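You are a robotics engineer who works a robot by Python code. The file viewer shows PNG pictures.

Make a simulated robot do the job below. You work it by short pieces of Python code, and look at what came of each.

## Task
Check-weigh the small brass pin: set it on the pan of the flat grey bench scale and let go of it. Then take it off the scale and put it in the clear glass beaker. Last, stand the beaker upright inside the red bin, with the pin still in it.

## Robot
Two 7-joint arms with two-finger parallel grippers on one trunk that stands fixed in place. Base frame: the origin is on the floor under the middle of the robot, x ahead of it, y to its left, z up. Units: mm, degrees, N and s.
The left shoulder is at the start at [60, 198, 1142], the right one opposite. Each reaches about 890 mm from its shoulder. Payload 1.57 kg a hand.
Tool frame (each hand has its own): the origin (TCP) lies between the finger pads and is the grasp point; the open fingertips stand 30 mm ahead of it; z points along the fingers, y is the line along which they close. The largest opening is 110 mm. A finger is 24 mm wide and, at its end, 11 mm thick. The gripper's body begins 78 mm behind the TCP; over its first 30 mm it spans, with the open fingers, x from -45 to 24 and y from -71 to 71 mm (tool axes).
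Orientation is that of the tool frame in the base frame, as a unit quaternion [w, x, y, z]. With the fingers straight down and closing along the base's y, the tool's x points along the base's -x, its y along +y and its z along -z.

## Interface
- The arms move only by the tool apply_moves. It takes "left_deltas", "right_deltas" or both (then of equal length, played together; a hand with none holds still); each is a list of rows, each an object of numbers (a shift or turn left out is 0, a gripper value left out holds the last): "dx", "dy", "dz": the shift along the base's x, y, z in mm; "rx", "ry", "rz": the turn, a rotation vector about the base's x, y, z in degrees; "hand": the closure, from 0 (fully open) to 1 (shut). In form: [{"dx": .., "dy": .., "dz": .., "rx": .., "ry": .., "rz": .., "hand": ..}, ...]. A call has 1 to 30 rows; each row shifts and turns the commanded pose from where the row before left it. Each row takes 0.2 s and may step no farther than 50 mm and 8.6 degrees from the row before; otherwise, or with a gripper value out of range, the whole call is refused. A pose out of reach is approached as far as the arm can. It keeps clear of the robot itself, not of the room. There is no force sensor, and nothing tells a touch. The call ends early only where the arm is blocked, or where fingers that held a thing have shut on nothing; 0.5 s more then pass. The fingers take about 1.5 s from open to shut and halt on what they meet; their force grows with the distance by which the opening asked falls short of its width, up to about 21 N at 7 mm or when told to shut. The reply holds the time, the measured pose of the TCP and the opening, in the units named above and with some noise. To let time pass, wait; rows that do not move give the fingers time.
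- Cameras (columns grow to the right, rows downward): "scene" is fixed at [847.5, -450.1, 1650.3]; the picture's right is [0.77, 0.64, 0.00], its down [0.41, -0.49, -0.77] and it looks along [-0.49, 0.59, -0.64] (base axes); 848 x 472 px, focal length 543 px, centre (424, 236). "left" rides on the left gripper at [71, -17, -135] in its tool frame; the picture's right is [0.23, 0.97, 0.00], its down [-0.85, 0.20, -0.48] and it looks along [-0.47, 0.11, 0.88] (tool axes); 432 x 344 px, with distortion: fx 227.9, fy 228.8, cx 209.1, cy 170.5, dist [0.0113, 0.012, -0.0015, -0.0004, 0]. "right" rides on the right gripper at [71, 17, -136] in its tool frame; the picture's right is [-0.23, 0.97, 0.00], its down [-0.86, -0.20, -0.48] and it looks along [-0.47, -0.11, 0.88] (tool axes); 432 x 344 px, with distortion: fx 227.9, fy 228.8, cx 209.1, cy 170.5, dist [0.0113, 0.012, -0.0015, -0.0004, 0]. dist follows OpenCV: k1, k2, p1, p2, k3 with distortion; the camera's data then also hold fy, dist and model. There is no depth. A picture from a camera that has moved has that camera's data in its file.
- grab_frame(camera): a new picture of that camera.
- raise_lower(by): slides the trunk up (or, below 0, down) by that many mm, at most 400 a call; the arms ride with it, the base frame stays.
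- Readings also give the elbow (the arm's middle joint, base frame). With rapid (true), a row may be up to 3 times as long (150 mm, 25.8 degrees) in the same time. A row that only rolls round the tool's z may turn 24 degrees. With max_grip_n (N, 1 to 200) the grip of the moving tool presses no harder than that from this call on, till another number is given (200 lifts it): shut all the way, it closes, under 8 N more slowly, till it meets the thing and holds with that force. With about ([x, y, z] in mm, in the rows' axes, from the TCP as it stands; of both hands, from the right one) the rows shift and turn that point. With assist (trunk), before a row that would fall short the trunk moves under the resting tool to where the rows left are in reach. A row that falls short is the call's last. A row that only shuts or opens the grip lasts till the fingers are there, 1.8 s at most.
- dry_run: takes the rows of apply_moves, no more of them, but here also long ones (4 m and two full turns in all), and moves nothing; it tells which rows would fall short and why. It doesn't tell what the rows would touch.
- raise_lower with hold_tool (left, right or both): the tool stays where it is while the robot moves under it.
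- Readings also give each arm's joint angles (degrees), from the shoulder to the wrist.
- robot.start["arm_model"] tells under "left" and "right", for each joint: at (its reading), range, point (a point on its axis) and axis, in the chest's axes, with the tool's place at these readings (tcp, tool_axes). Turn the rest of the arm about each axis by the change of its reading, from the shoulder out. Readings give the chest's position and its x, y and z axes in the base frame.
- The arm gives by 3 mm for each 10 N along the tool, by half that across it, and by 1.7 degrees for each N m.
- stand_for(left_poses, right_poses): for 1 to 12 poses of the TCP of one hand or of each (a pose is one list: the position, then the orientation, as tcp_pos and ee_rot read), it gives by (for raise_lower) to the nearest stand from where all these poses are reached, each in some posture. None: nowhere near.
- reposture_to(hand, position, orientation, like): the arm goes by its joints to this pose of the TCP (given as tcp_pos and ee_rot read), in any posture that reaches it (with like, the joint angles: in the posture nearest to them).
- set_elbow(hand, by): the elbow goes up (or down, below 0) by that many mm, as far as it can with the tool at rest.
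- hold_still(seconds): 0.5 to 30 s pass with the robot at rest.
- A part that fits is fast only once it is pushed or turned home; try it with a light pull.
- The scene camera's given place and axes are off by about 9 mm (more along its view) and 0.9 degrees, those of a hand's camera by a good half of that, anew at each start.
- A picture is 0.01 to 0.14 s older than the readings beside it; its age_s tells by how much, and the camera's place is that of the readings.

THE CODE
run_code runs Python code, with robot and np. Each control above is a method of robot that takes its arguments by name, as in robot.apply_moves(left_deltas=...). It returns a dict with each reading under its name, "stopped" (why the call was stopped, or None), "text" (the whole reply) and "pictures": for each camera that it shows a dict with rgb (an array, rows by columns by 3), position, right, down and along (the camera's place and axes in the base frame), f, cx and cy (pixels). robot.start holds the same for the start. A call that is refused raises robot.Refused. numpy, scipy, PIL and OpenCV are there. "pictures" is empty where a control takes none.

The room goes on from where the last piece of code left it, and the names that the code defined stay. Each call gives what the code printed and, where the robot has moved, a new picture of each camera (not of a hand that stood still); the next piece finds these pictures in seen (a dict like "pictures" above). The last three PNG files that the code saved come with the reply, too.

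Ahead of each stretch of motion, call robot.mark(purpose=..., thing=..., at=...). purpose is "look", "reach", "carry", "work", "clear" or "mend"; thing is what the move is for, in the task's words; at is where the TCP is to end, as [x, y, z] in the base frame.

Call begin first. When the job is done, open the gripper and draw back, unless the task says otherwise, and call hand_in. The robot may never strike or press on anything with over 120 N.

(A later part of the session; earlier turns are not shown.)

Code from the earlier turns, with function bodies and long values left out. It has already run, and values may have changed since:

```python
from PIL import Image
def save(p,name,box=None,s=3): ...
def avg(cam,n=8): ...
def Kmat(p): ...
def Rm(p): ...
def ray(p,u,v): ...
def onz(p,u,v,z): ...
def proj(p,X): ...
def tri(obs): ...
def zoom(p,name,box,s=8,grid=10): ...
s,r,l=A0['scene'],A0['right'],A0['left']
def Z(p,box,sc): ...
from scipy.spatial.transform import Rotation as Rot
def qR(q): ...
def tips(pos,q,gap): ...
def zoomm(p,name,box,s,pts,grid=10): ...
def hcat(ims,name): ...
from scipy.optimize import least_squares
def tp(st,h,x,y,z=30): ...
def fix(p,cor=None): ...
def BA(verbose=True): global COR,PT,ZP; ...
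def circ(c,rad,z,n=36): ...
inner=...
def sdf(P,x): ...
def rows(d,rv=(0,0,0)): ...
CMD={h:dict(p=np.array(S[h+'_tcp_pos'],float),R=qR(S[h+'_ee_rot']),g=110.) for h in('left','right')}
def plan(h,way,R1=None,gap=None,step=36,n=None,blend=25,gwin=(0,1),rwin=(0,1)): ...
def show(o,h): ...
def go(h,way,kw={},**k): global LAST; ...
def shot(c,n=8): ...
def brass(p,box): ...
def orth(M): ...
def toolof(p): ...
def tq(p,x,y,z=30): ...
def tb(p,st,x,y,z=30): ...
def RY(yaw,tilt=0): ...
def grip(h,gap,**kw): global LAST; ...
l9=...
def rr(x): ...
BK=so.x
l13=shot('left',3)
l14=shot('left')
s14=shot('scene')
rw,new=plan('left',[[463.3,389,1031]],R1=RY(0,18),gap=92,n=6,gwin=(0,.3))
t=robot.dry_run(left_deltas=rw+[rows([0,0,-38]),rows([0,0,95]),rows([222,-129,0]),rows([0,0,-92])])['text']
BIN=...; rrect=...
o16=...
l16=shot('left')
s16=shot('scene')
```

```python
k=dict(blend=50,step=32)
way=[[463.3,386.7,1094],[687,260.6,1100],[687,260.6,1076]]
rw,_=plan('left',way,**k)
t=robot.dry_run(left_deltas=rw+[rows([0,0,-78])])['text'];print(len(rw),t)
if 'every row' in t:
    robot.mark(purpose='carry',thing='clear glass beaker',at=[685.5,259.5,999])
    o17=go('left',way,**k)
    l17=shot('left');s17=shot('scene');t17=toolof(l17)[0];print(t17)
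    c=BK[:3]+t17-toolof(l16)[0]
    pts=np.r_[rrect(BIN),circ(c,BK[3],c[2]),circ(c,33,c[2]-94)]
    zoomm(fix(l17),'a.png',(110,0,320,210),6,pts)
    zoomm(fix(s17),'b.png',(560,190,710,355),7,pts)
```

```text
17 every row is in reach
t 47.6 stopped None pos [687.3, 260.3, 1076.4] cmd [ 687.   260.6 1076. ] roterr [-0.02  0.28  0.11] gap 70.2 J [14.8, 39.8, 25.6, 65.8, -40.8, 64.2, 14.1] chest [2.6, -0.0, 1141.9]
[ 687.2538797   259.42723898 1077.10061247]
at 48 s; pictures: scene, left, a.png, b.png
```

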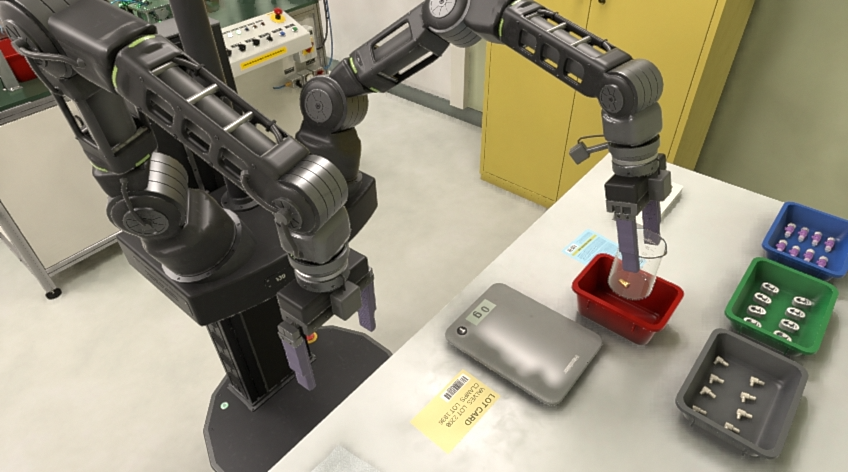

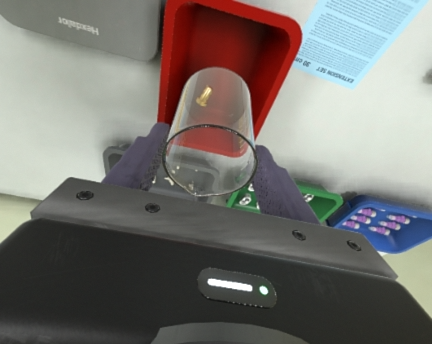

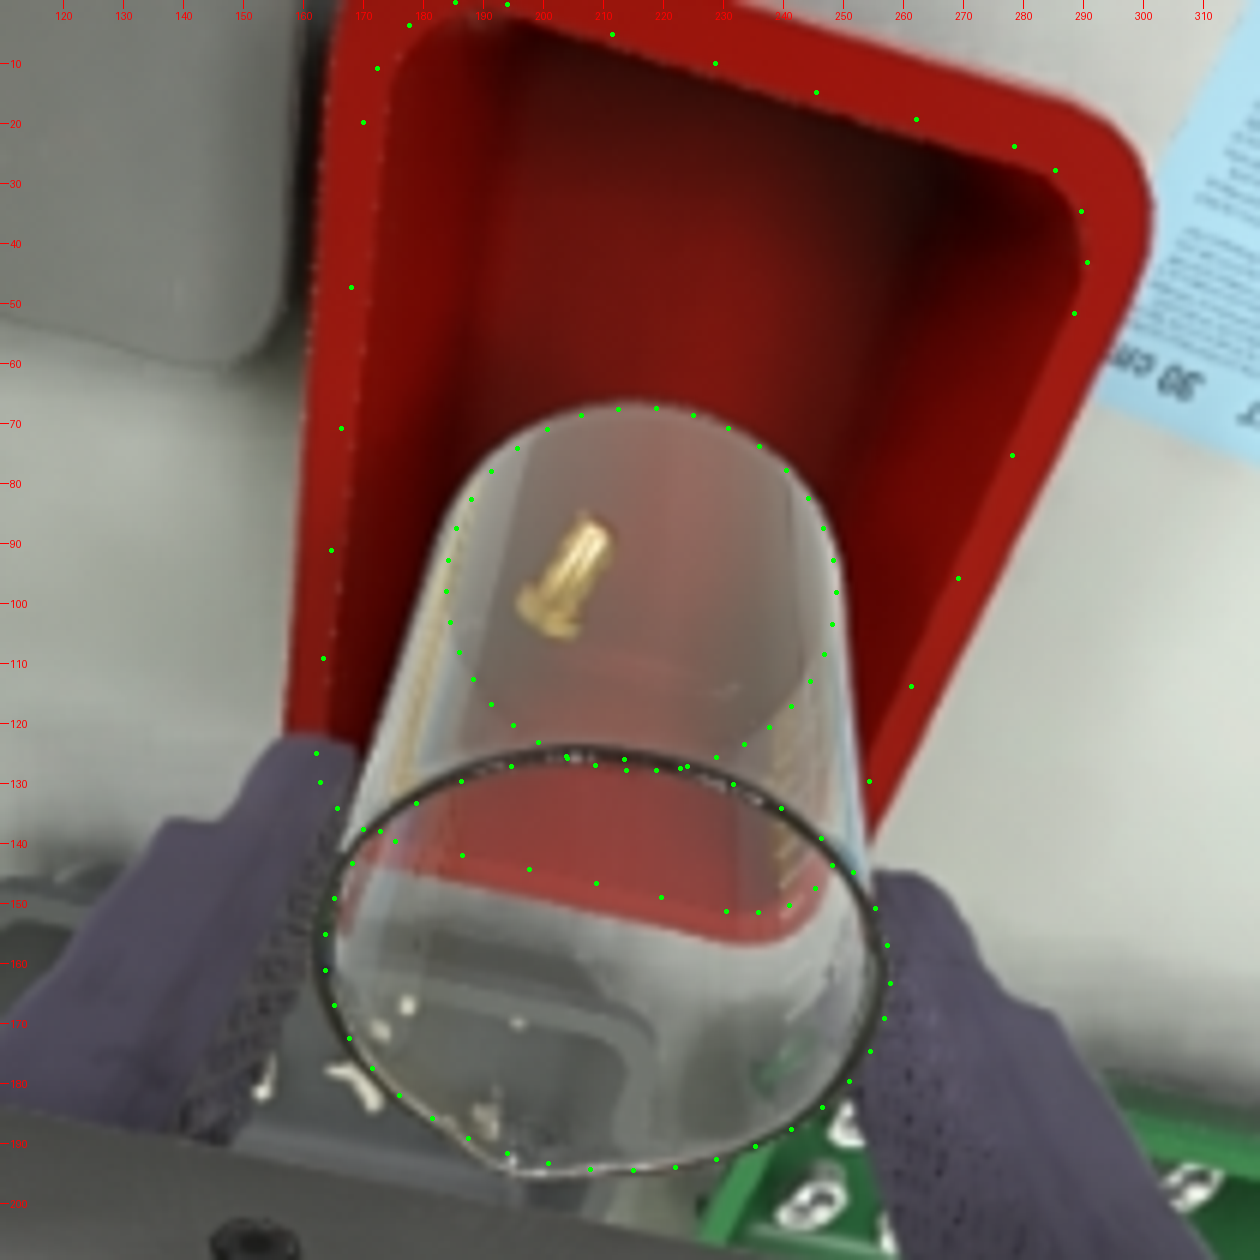

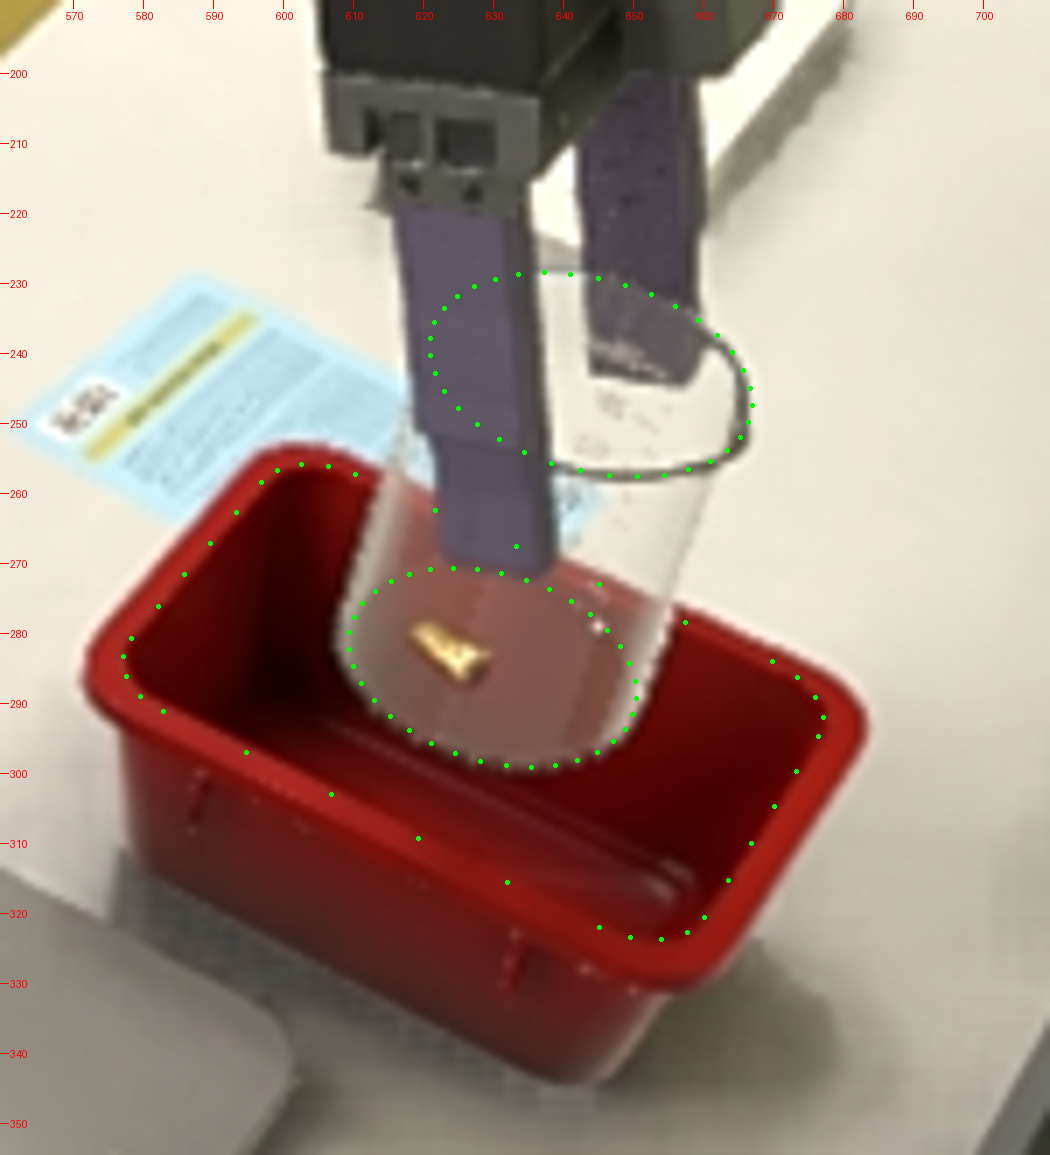

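```python
zi=Z(l17,(110,0),6);zj=Z(l9,(280,180),5)
in2=[zi(*a) for a in [(331,700),(345,540),(364,350),(380,165),(392,80),(420,38),(470,17),(520,19),(660,62),(850,120),(1010,168),(1055,195),(1078,240),(1076,300),(1010,445),(940,595),(880,725)]]+[zj(*a) for a in [(320,225),(460,260),(600,294),(680,315),(712,350),(700,390),(620,465)]]
so=least_squares(lambda x:[sdf(onz(fix(p),u,v,x[2]),x)*.4 for p,u,v in inner]+[sdf(onz(fix(p),u,v,x[2]),x) for p,u,v in in2],BIN);print(so.x.round(1).tolist(),so.fun.round(1));BIN=so.x
print([onz(fix(p),u,v,BIN[2]).round(1).tolist() for p,u,v in in2[:17]])
print([tq(l17,x,y).round(1) for x in(-12,12) for y in(-46,46)])
```

```text
[689.4, 260.3, 969.3, 70.9, 51.6, 0.3, 16.5] [ 0.3  0.7  0.8  0.7  0.4  0.   1.   1.3  1.2  0.3 -0.2 -0.4  0.   0.7
  0.9  0.4  0.2  0.2  0.2  0.6  0.5  0.4  0.2  0.  -0.5 -0.2 -0.3 -0.1
  0.2  0.1 -0.6 -0.6 -0.7 -0.8 -1.  -0.8 -0.3  0.1 -0.2 -0.6 -1.   0.7
  0.6  0.8  0.6 -0.1  0.3  0.2]
[[730.8, 209.3, 969.3], [698.1, 208.8, 969.3], [666.0, 208.8, 969.3], [640.5, 208.5, 969.3], [630.0, 209.0, 969.3], [624.5, 212.2, 969.3], [620.6, 218.4, 969.3], [619.2, 225.0, 969.3], [619.2, 244.3, 969.3], [619.3, 271.4, 969.3], [619.3, 294.9, 969.3], [620.8, 302.4, 969.3], [625.2, 308.2, 969.3], [632.5, 311.6, 969.3], [654.3, 311.6, 969.3], [680.9, 311.2, 969.3], [708.1, 311.0, 969.3]]
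[array([ 707.9,  213.5, 1052.1]), array([ 707.7,  305.5, 1052.2]), array([ 685. ,  213.5, 1044.8]), array([ 684.8,  305.4, 1044.9])]
at 48 s; pictures: none, as the robot has not moved
```

```python
o18=go('left',[[685.5,260.6,997.8]],step=16)
l18=shot('left');s18=shot('scene');t18=toolof(l18)[0];print(t18)
c=BK[:3]+t18-toolof(l16)[0]
pts=np.r_[rrect(BIN),circ(c,BK[3],c[2]),circ(c,33,c[2]-94)]
zoomm(fix(l18),'a.png',(110,20,320,230),6,pts)
zoomm(fix(s18),'b.png',(560,210,710,355),7,pts)
def rimrow(p,u0=200,u1=214,v0=118,v1=133):
    a=p['rgb'][v0:v1,u0:u1].sum(2).mean(1);w_=np.clip(np.median(a)-a,0,None)**2;return (w_*np.arange(v0,v1)).sum()/w_.sum()
print([round(rimrow(p),2) for p in(l16,l17,l18)])
```

```text
t 49.5 stopped None pos [683.9, 260.4, 1001.4] cmd [685.5 260.6 997.8] roterr [0.08 0.05 0.24] gap 70.2 J [18.0, 42.7, 24.3, 73.7, -44.4, 53.9, 17.8] chest [1.9, 0.5, 1142.0]
[ 684.41067729  260.30333021 1001.35068653]
[np.float64(125.32), np.float64(125.26), np.float64(125.69)]
at 50 s; pictures: scene, left, a.png, b.png
```

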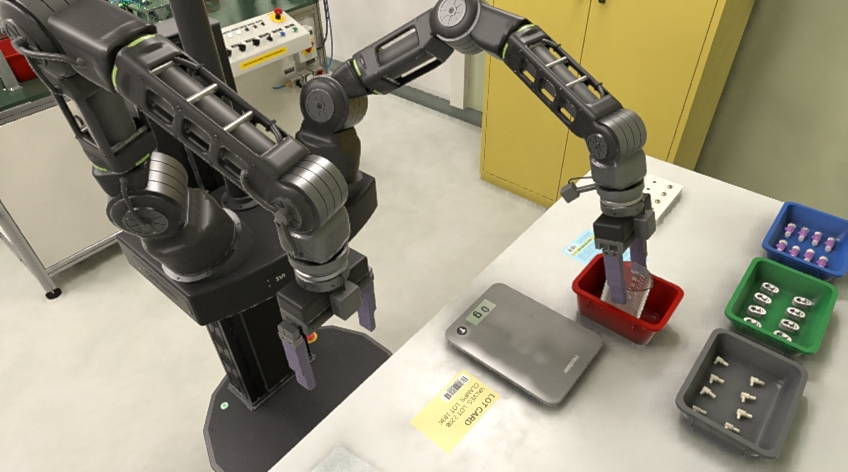

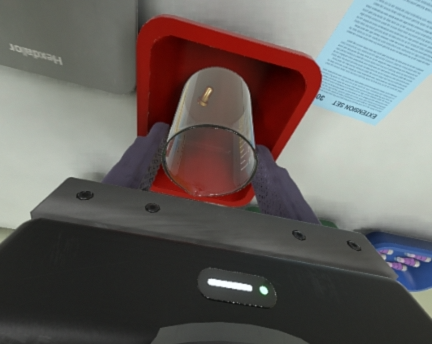

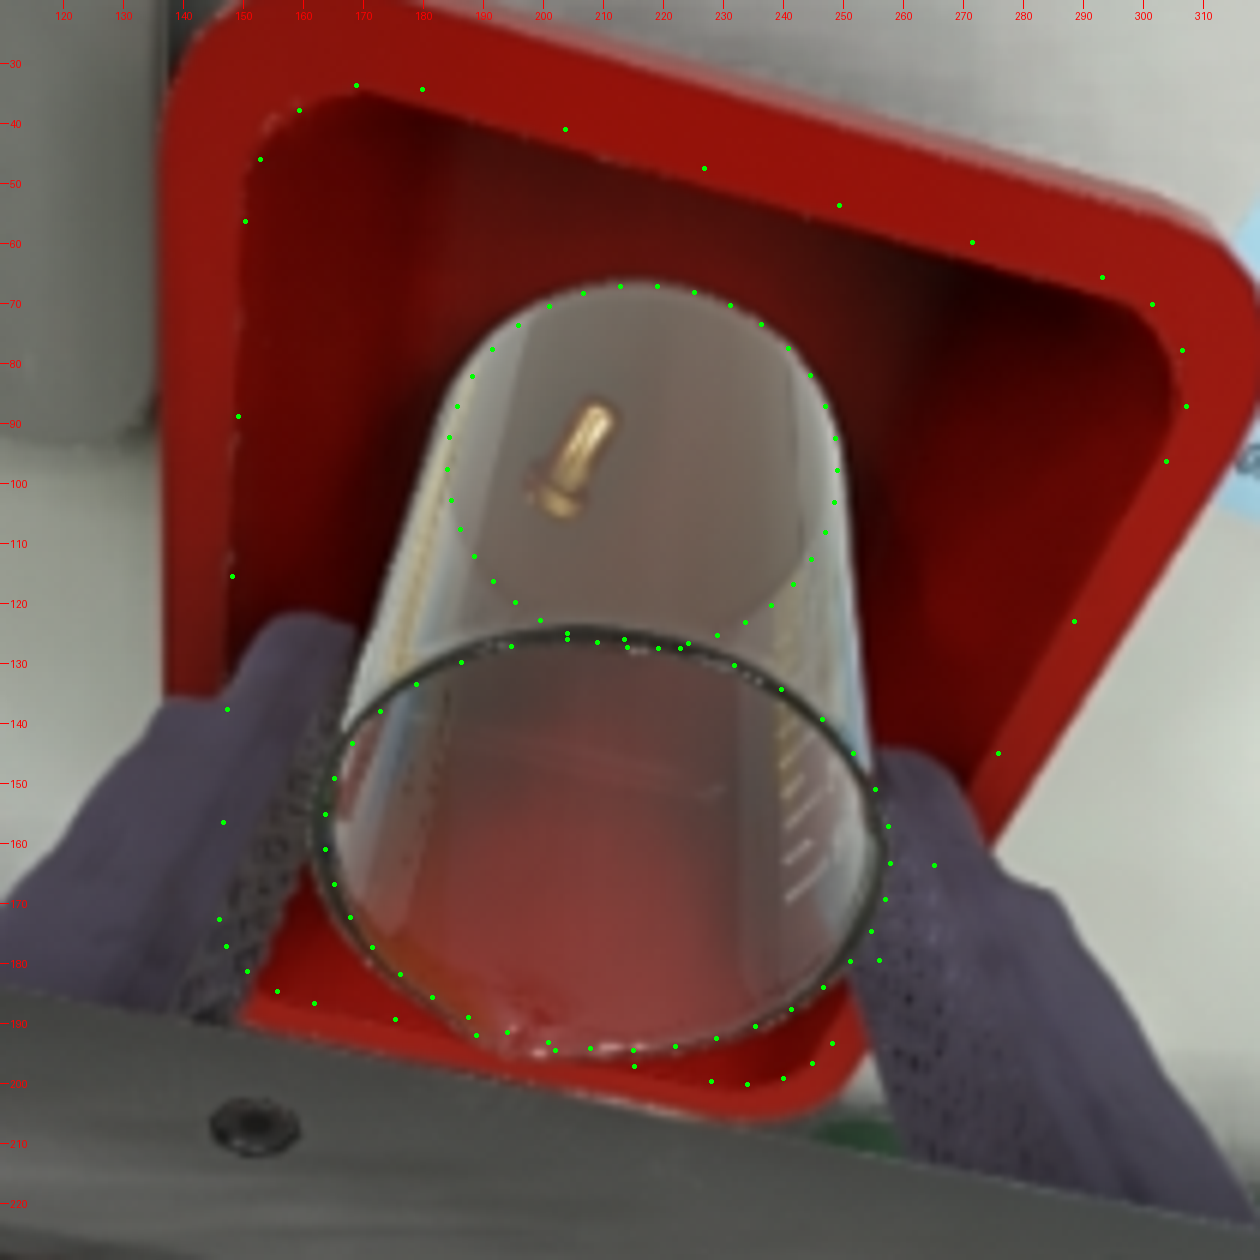

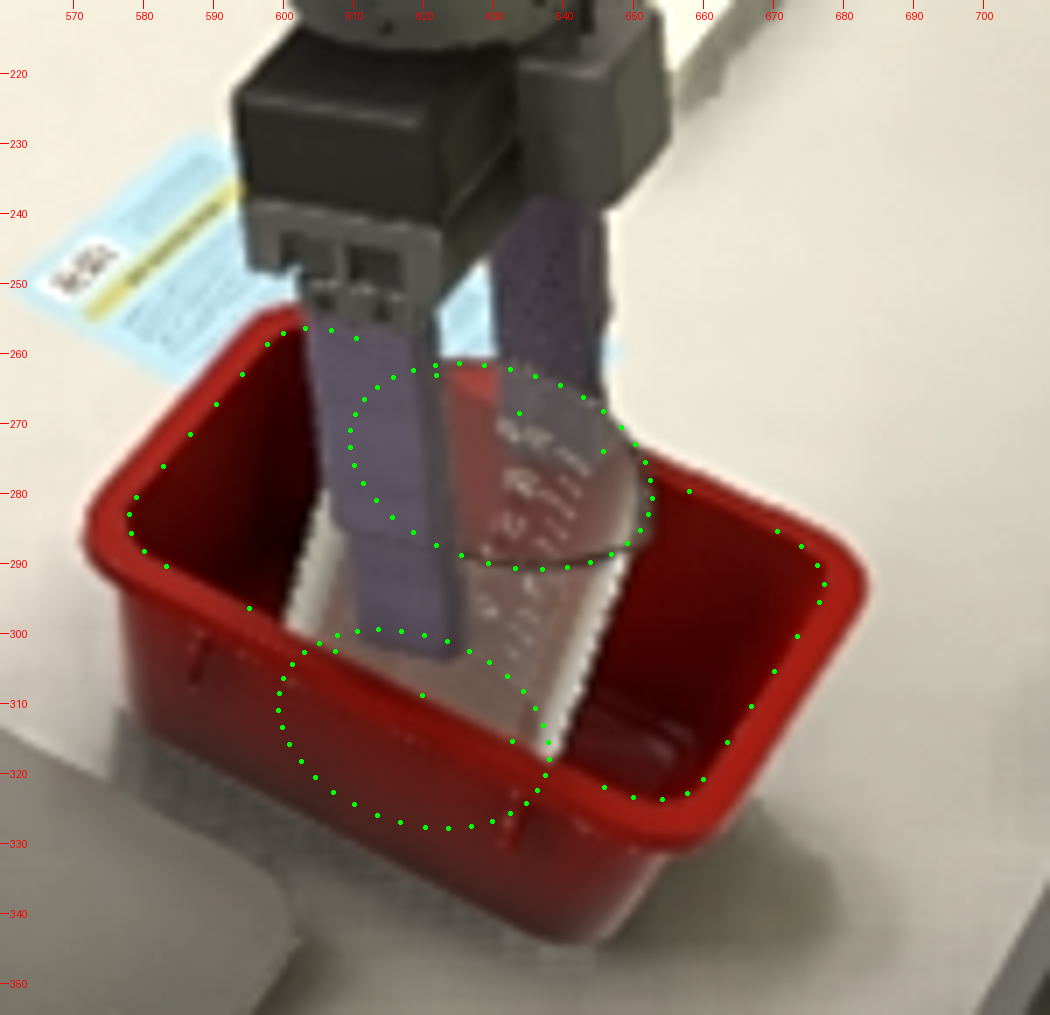

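```python
robot.mark(purpose='clear',thing='clear glass beaker',at=[600,275,1120])
o=grip('left',78)
k=dict(gap=110,blend=35,step=32,gwin=(.25,.7))
way=[[685.5,260.6,1085],[600,275,1120]]
rw,_=plan('left',way,**k)
t=robot.dry_run(left_deltas=rw)['text'];print(len(rw),t)
if 'every row' in t and o['left_finger_gap']>75:
    o19=go('left',way,**k)
l19=shot('left');s19=shot('scene')
zoomm(fix(l19),'a.png',(110,40,320,220),6,pts)
zoomm(fix(s19),'b.png',(560,230,710,355),7,pts)
d=np.abs(s19['rgb']-s['rgb']).sum(2);Image.fromarray(np.clip(d*2,0,255).astype(np.uint8)).save('c.png')
```

```text
t 50.5 stopped None pos [683.8, 261.6, 999.2] cmd [685.5 260.6 997.8] roterr [0.08 0.17 0.24] gap 78.2 J [18.0, 42.7, 24.2, 74.0, -44.5, 53.7, 17.9] chest [2.3, 0.6, 1141.8]
9 every row is in reach
t 52.7 stopped None pos [598.7, 274.7, 1119.6] cmd [ 600.  275. 1120.] roterr [-0.05  0.05  0.34] gap 108.0 J [21.8, 19.9, 27.9, 87.9, -34.1, 60.4, 13.8] chest [2.0, 0.6, 1141.8]
at 53 s; pictures: scene, left, a.png, b.png, c.png
```

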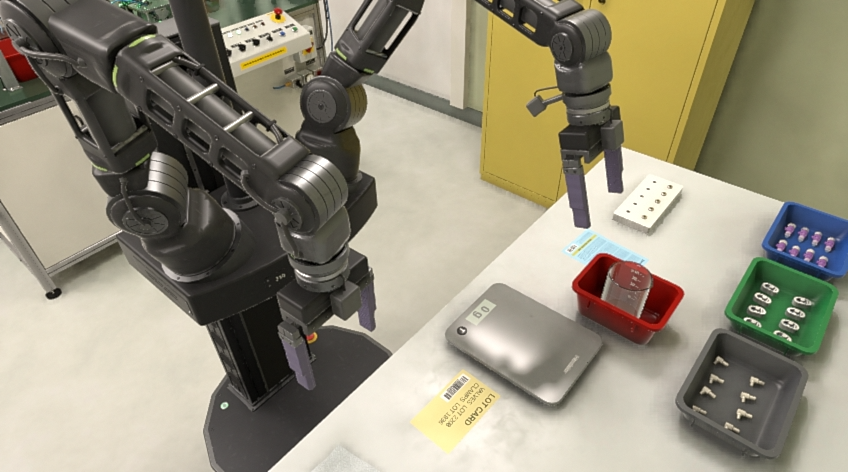

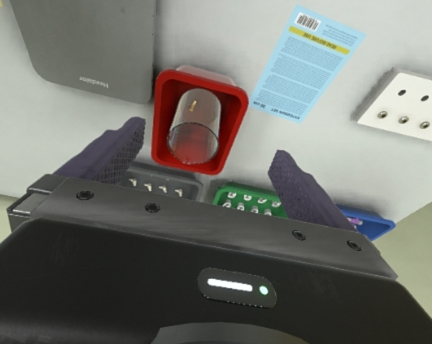

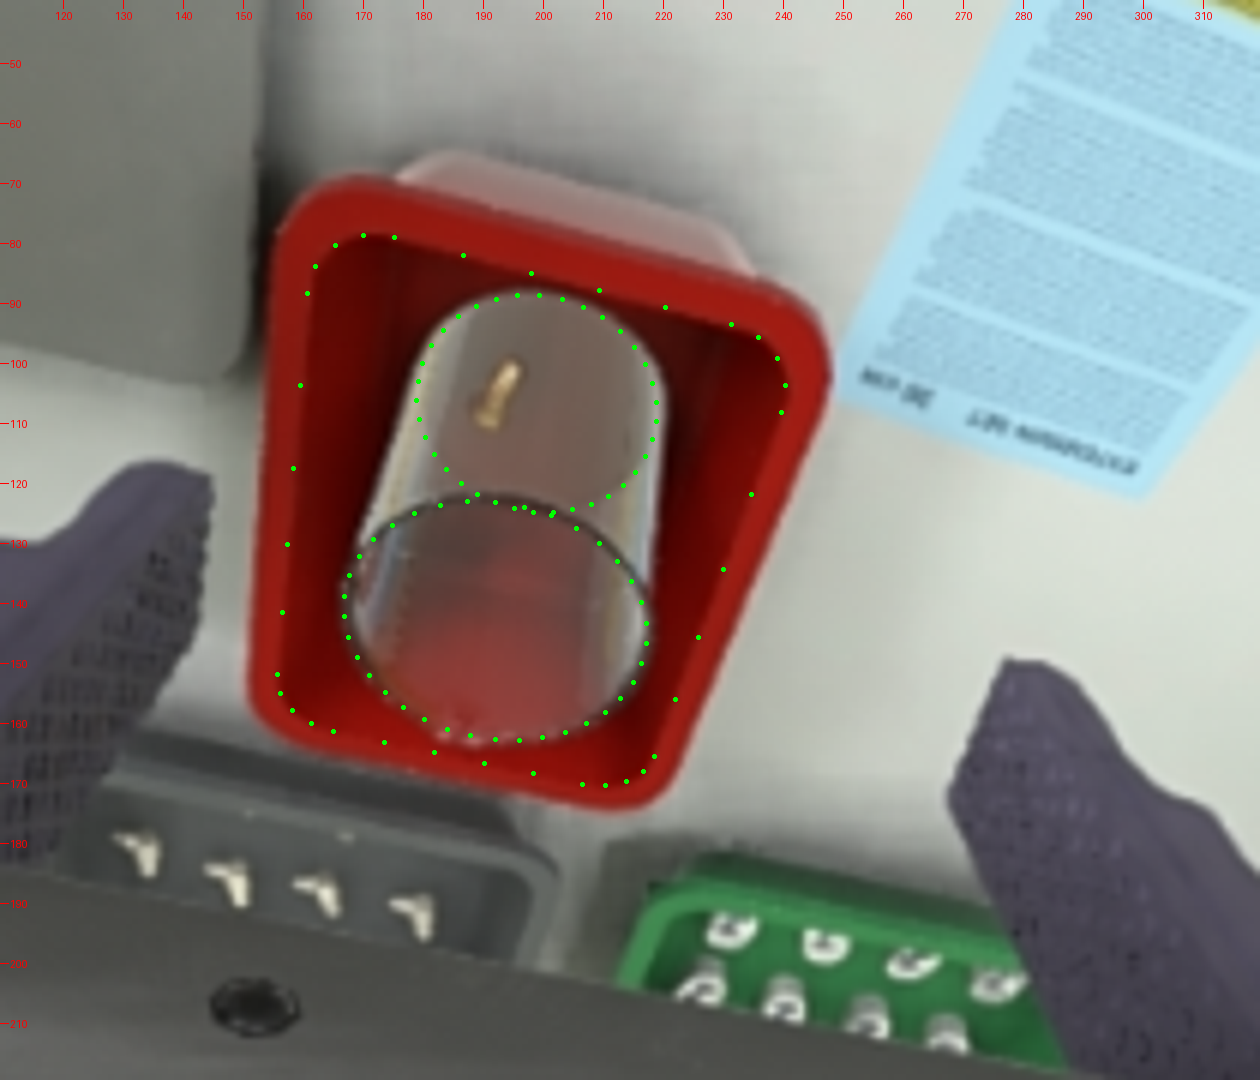

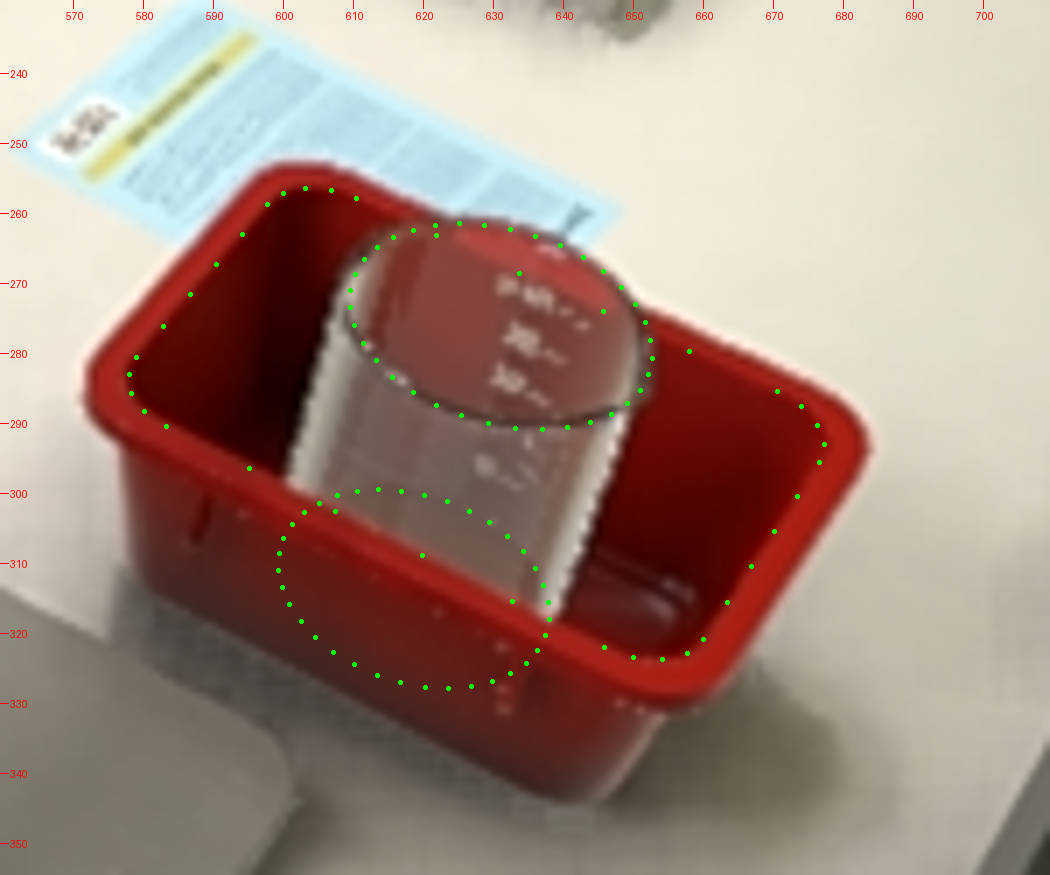

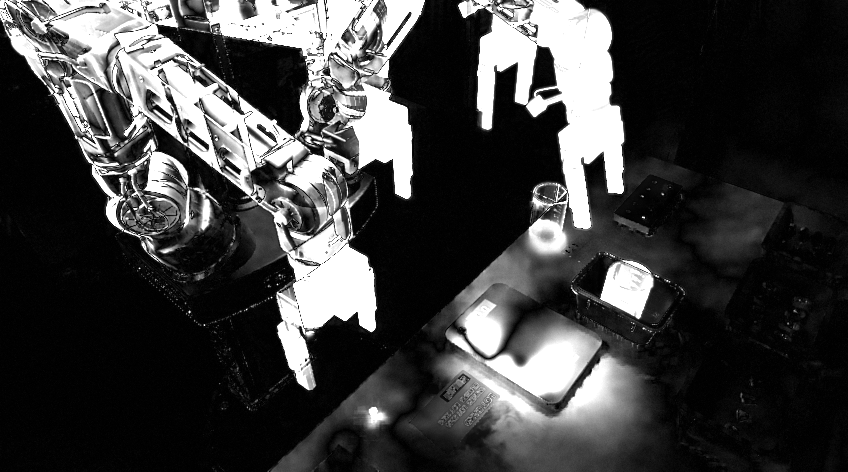

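```python
def redc(p,box):
    a=p['rgb'][box[1]:box[3],box[0]:box[2]];g=a[...,1];hi=np.percentile(g,90);m=np.clip((hi*.9-g)/(hi*.9-60),0,1);return round(float(m.sum()),1)
for nm,p in(('start',s),('above bin',s17),('set down',s18),('end',s19)):
    print(nm,'far edge px',round(redc(p,(658,268,672,287))/14,2),'end edge px',round(redc(p,(678,290,692,297))/7,2))
print(brass(l19,(186,98,198,112)),brass(shot('left'),(186,98,198,112)))
```

```text
start far edge px 7.09 end edge px 5.57
above bin far edge px 7.07 end edge px 5.6
set down far edge px 7.08 end edge px 5.59
end far edge px 7.28 end edge px 5.76
[192.6  106.13] [192.6  106.11]
at 53 s; pictures: none, as the robot has not moved
```

Request:
hand_in()

```text
Handed in.
```

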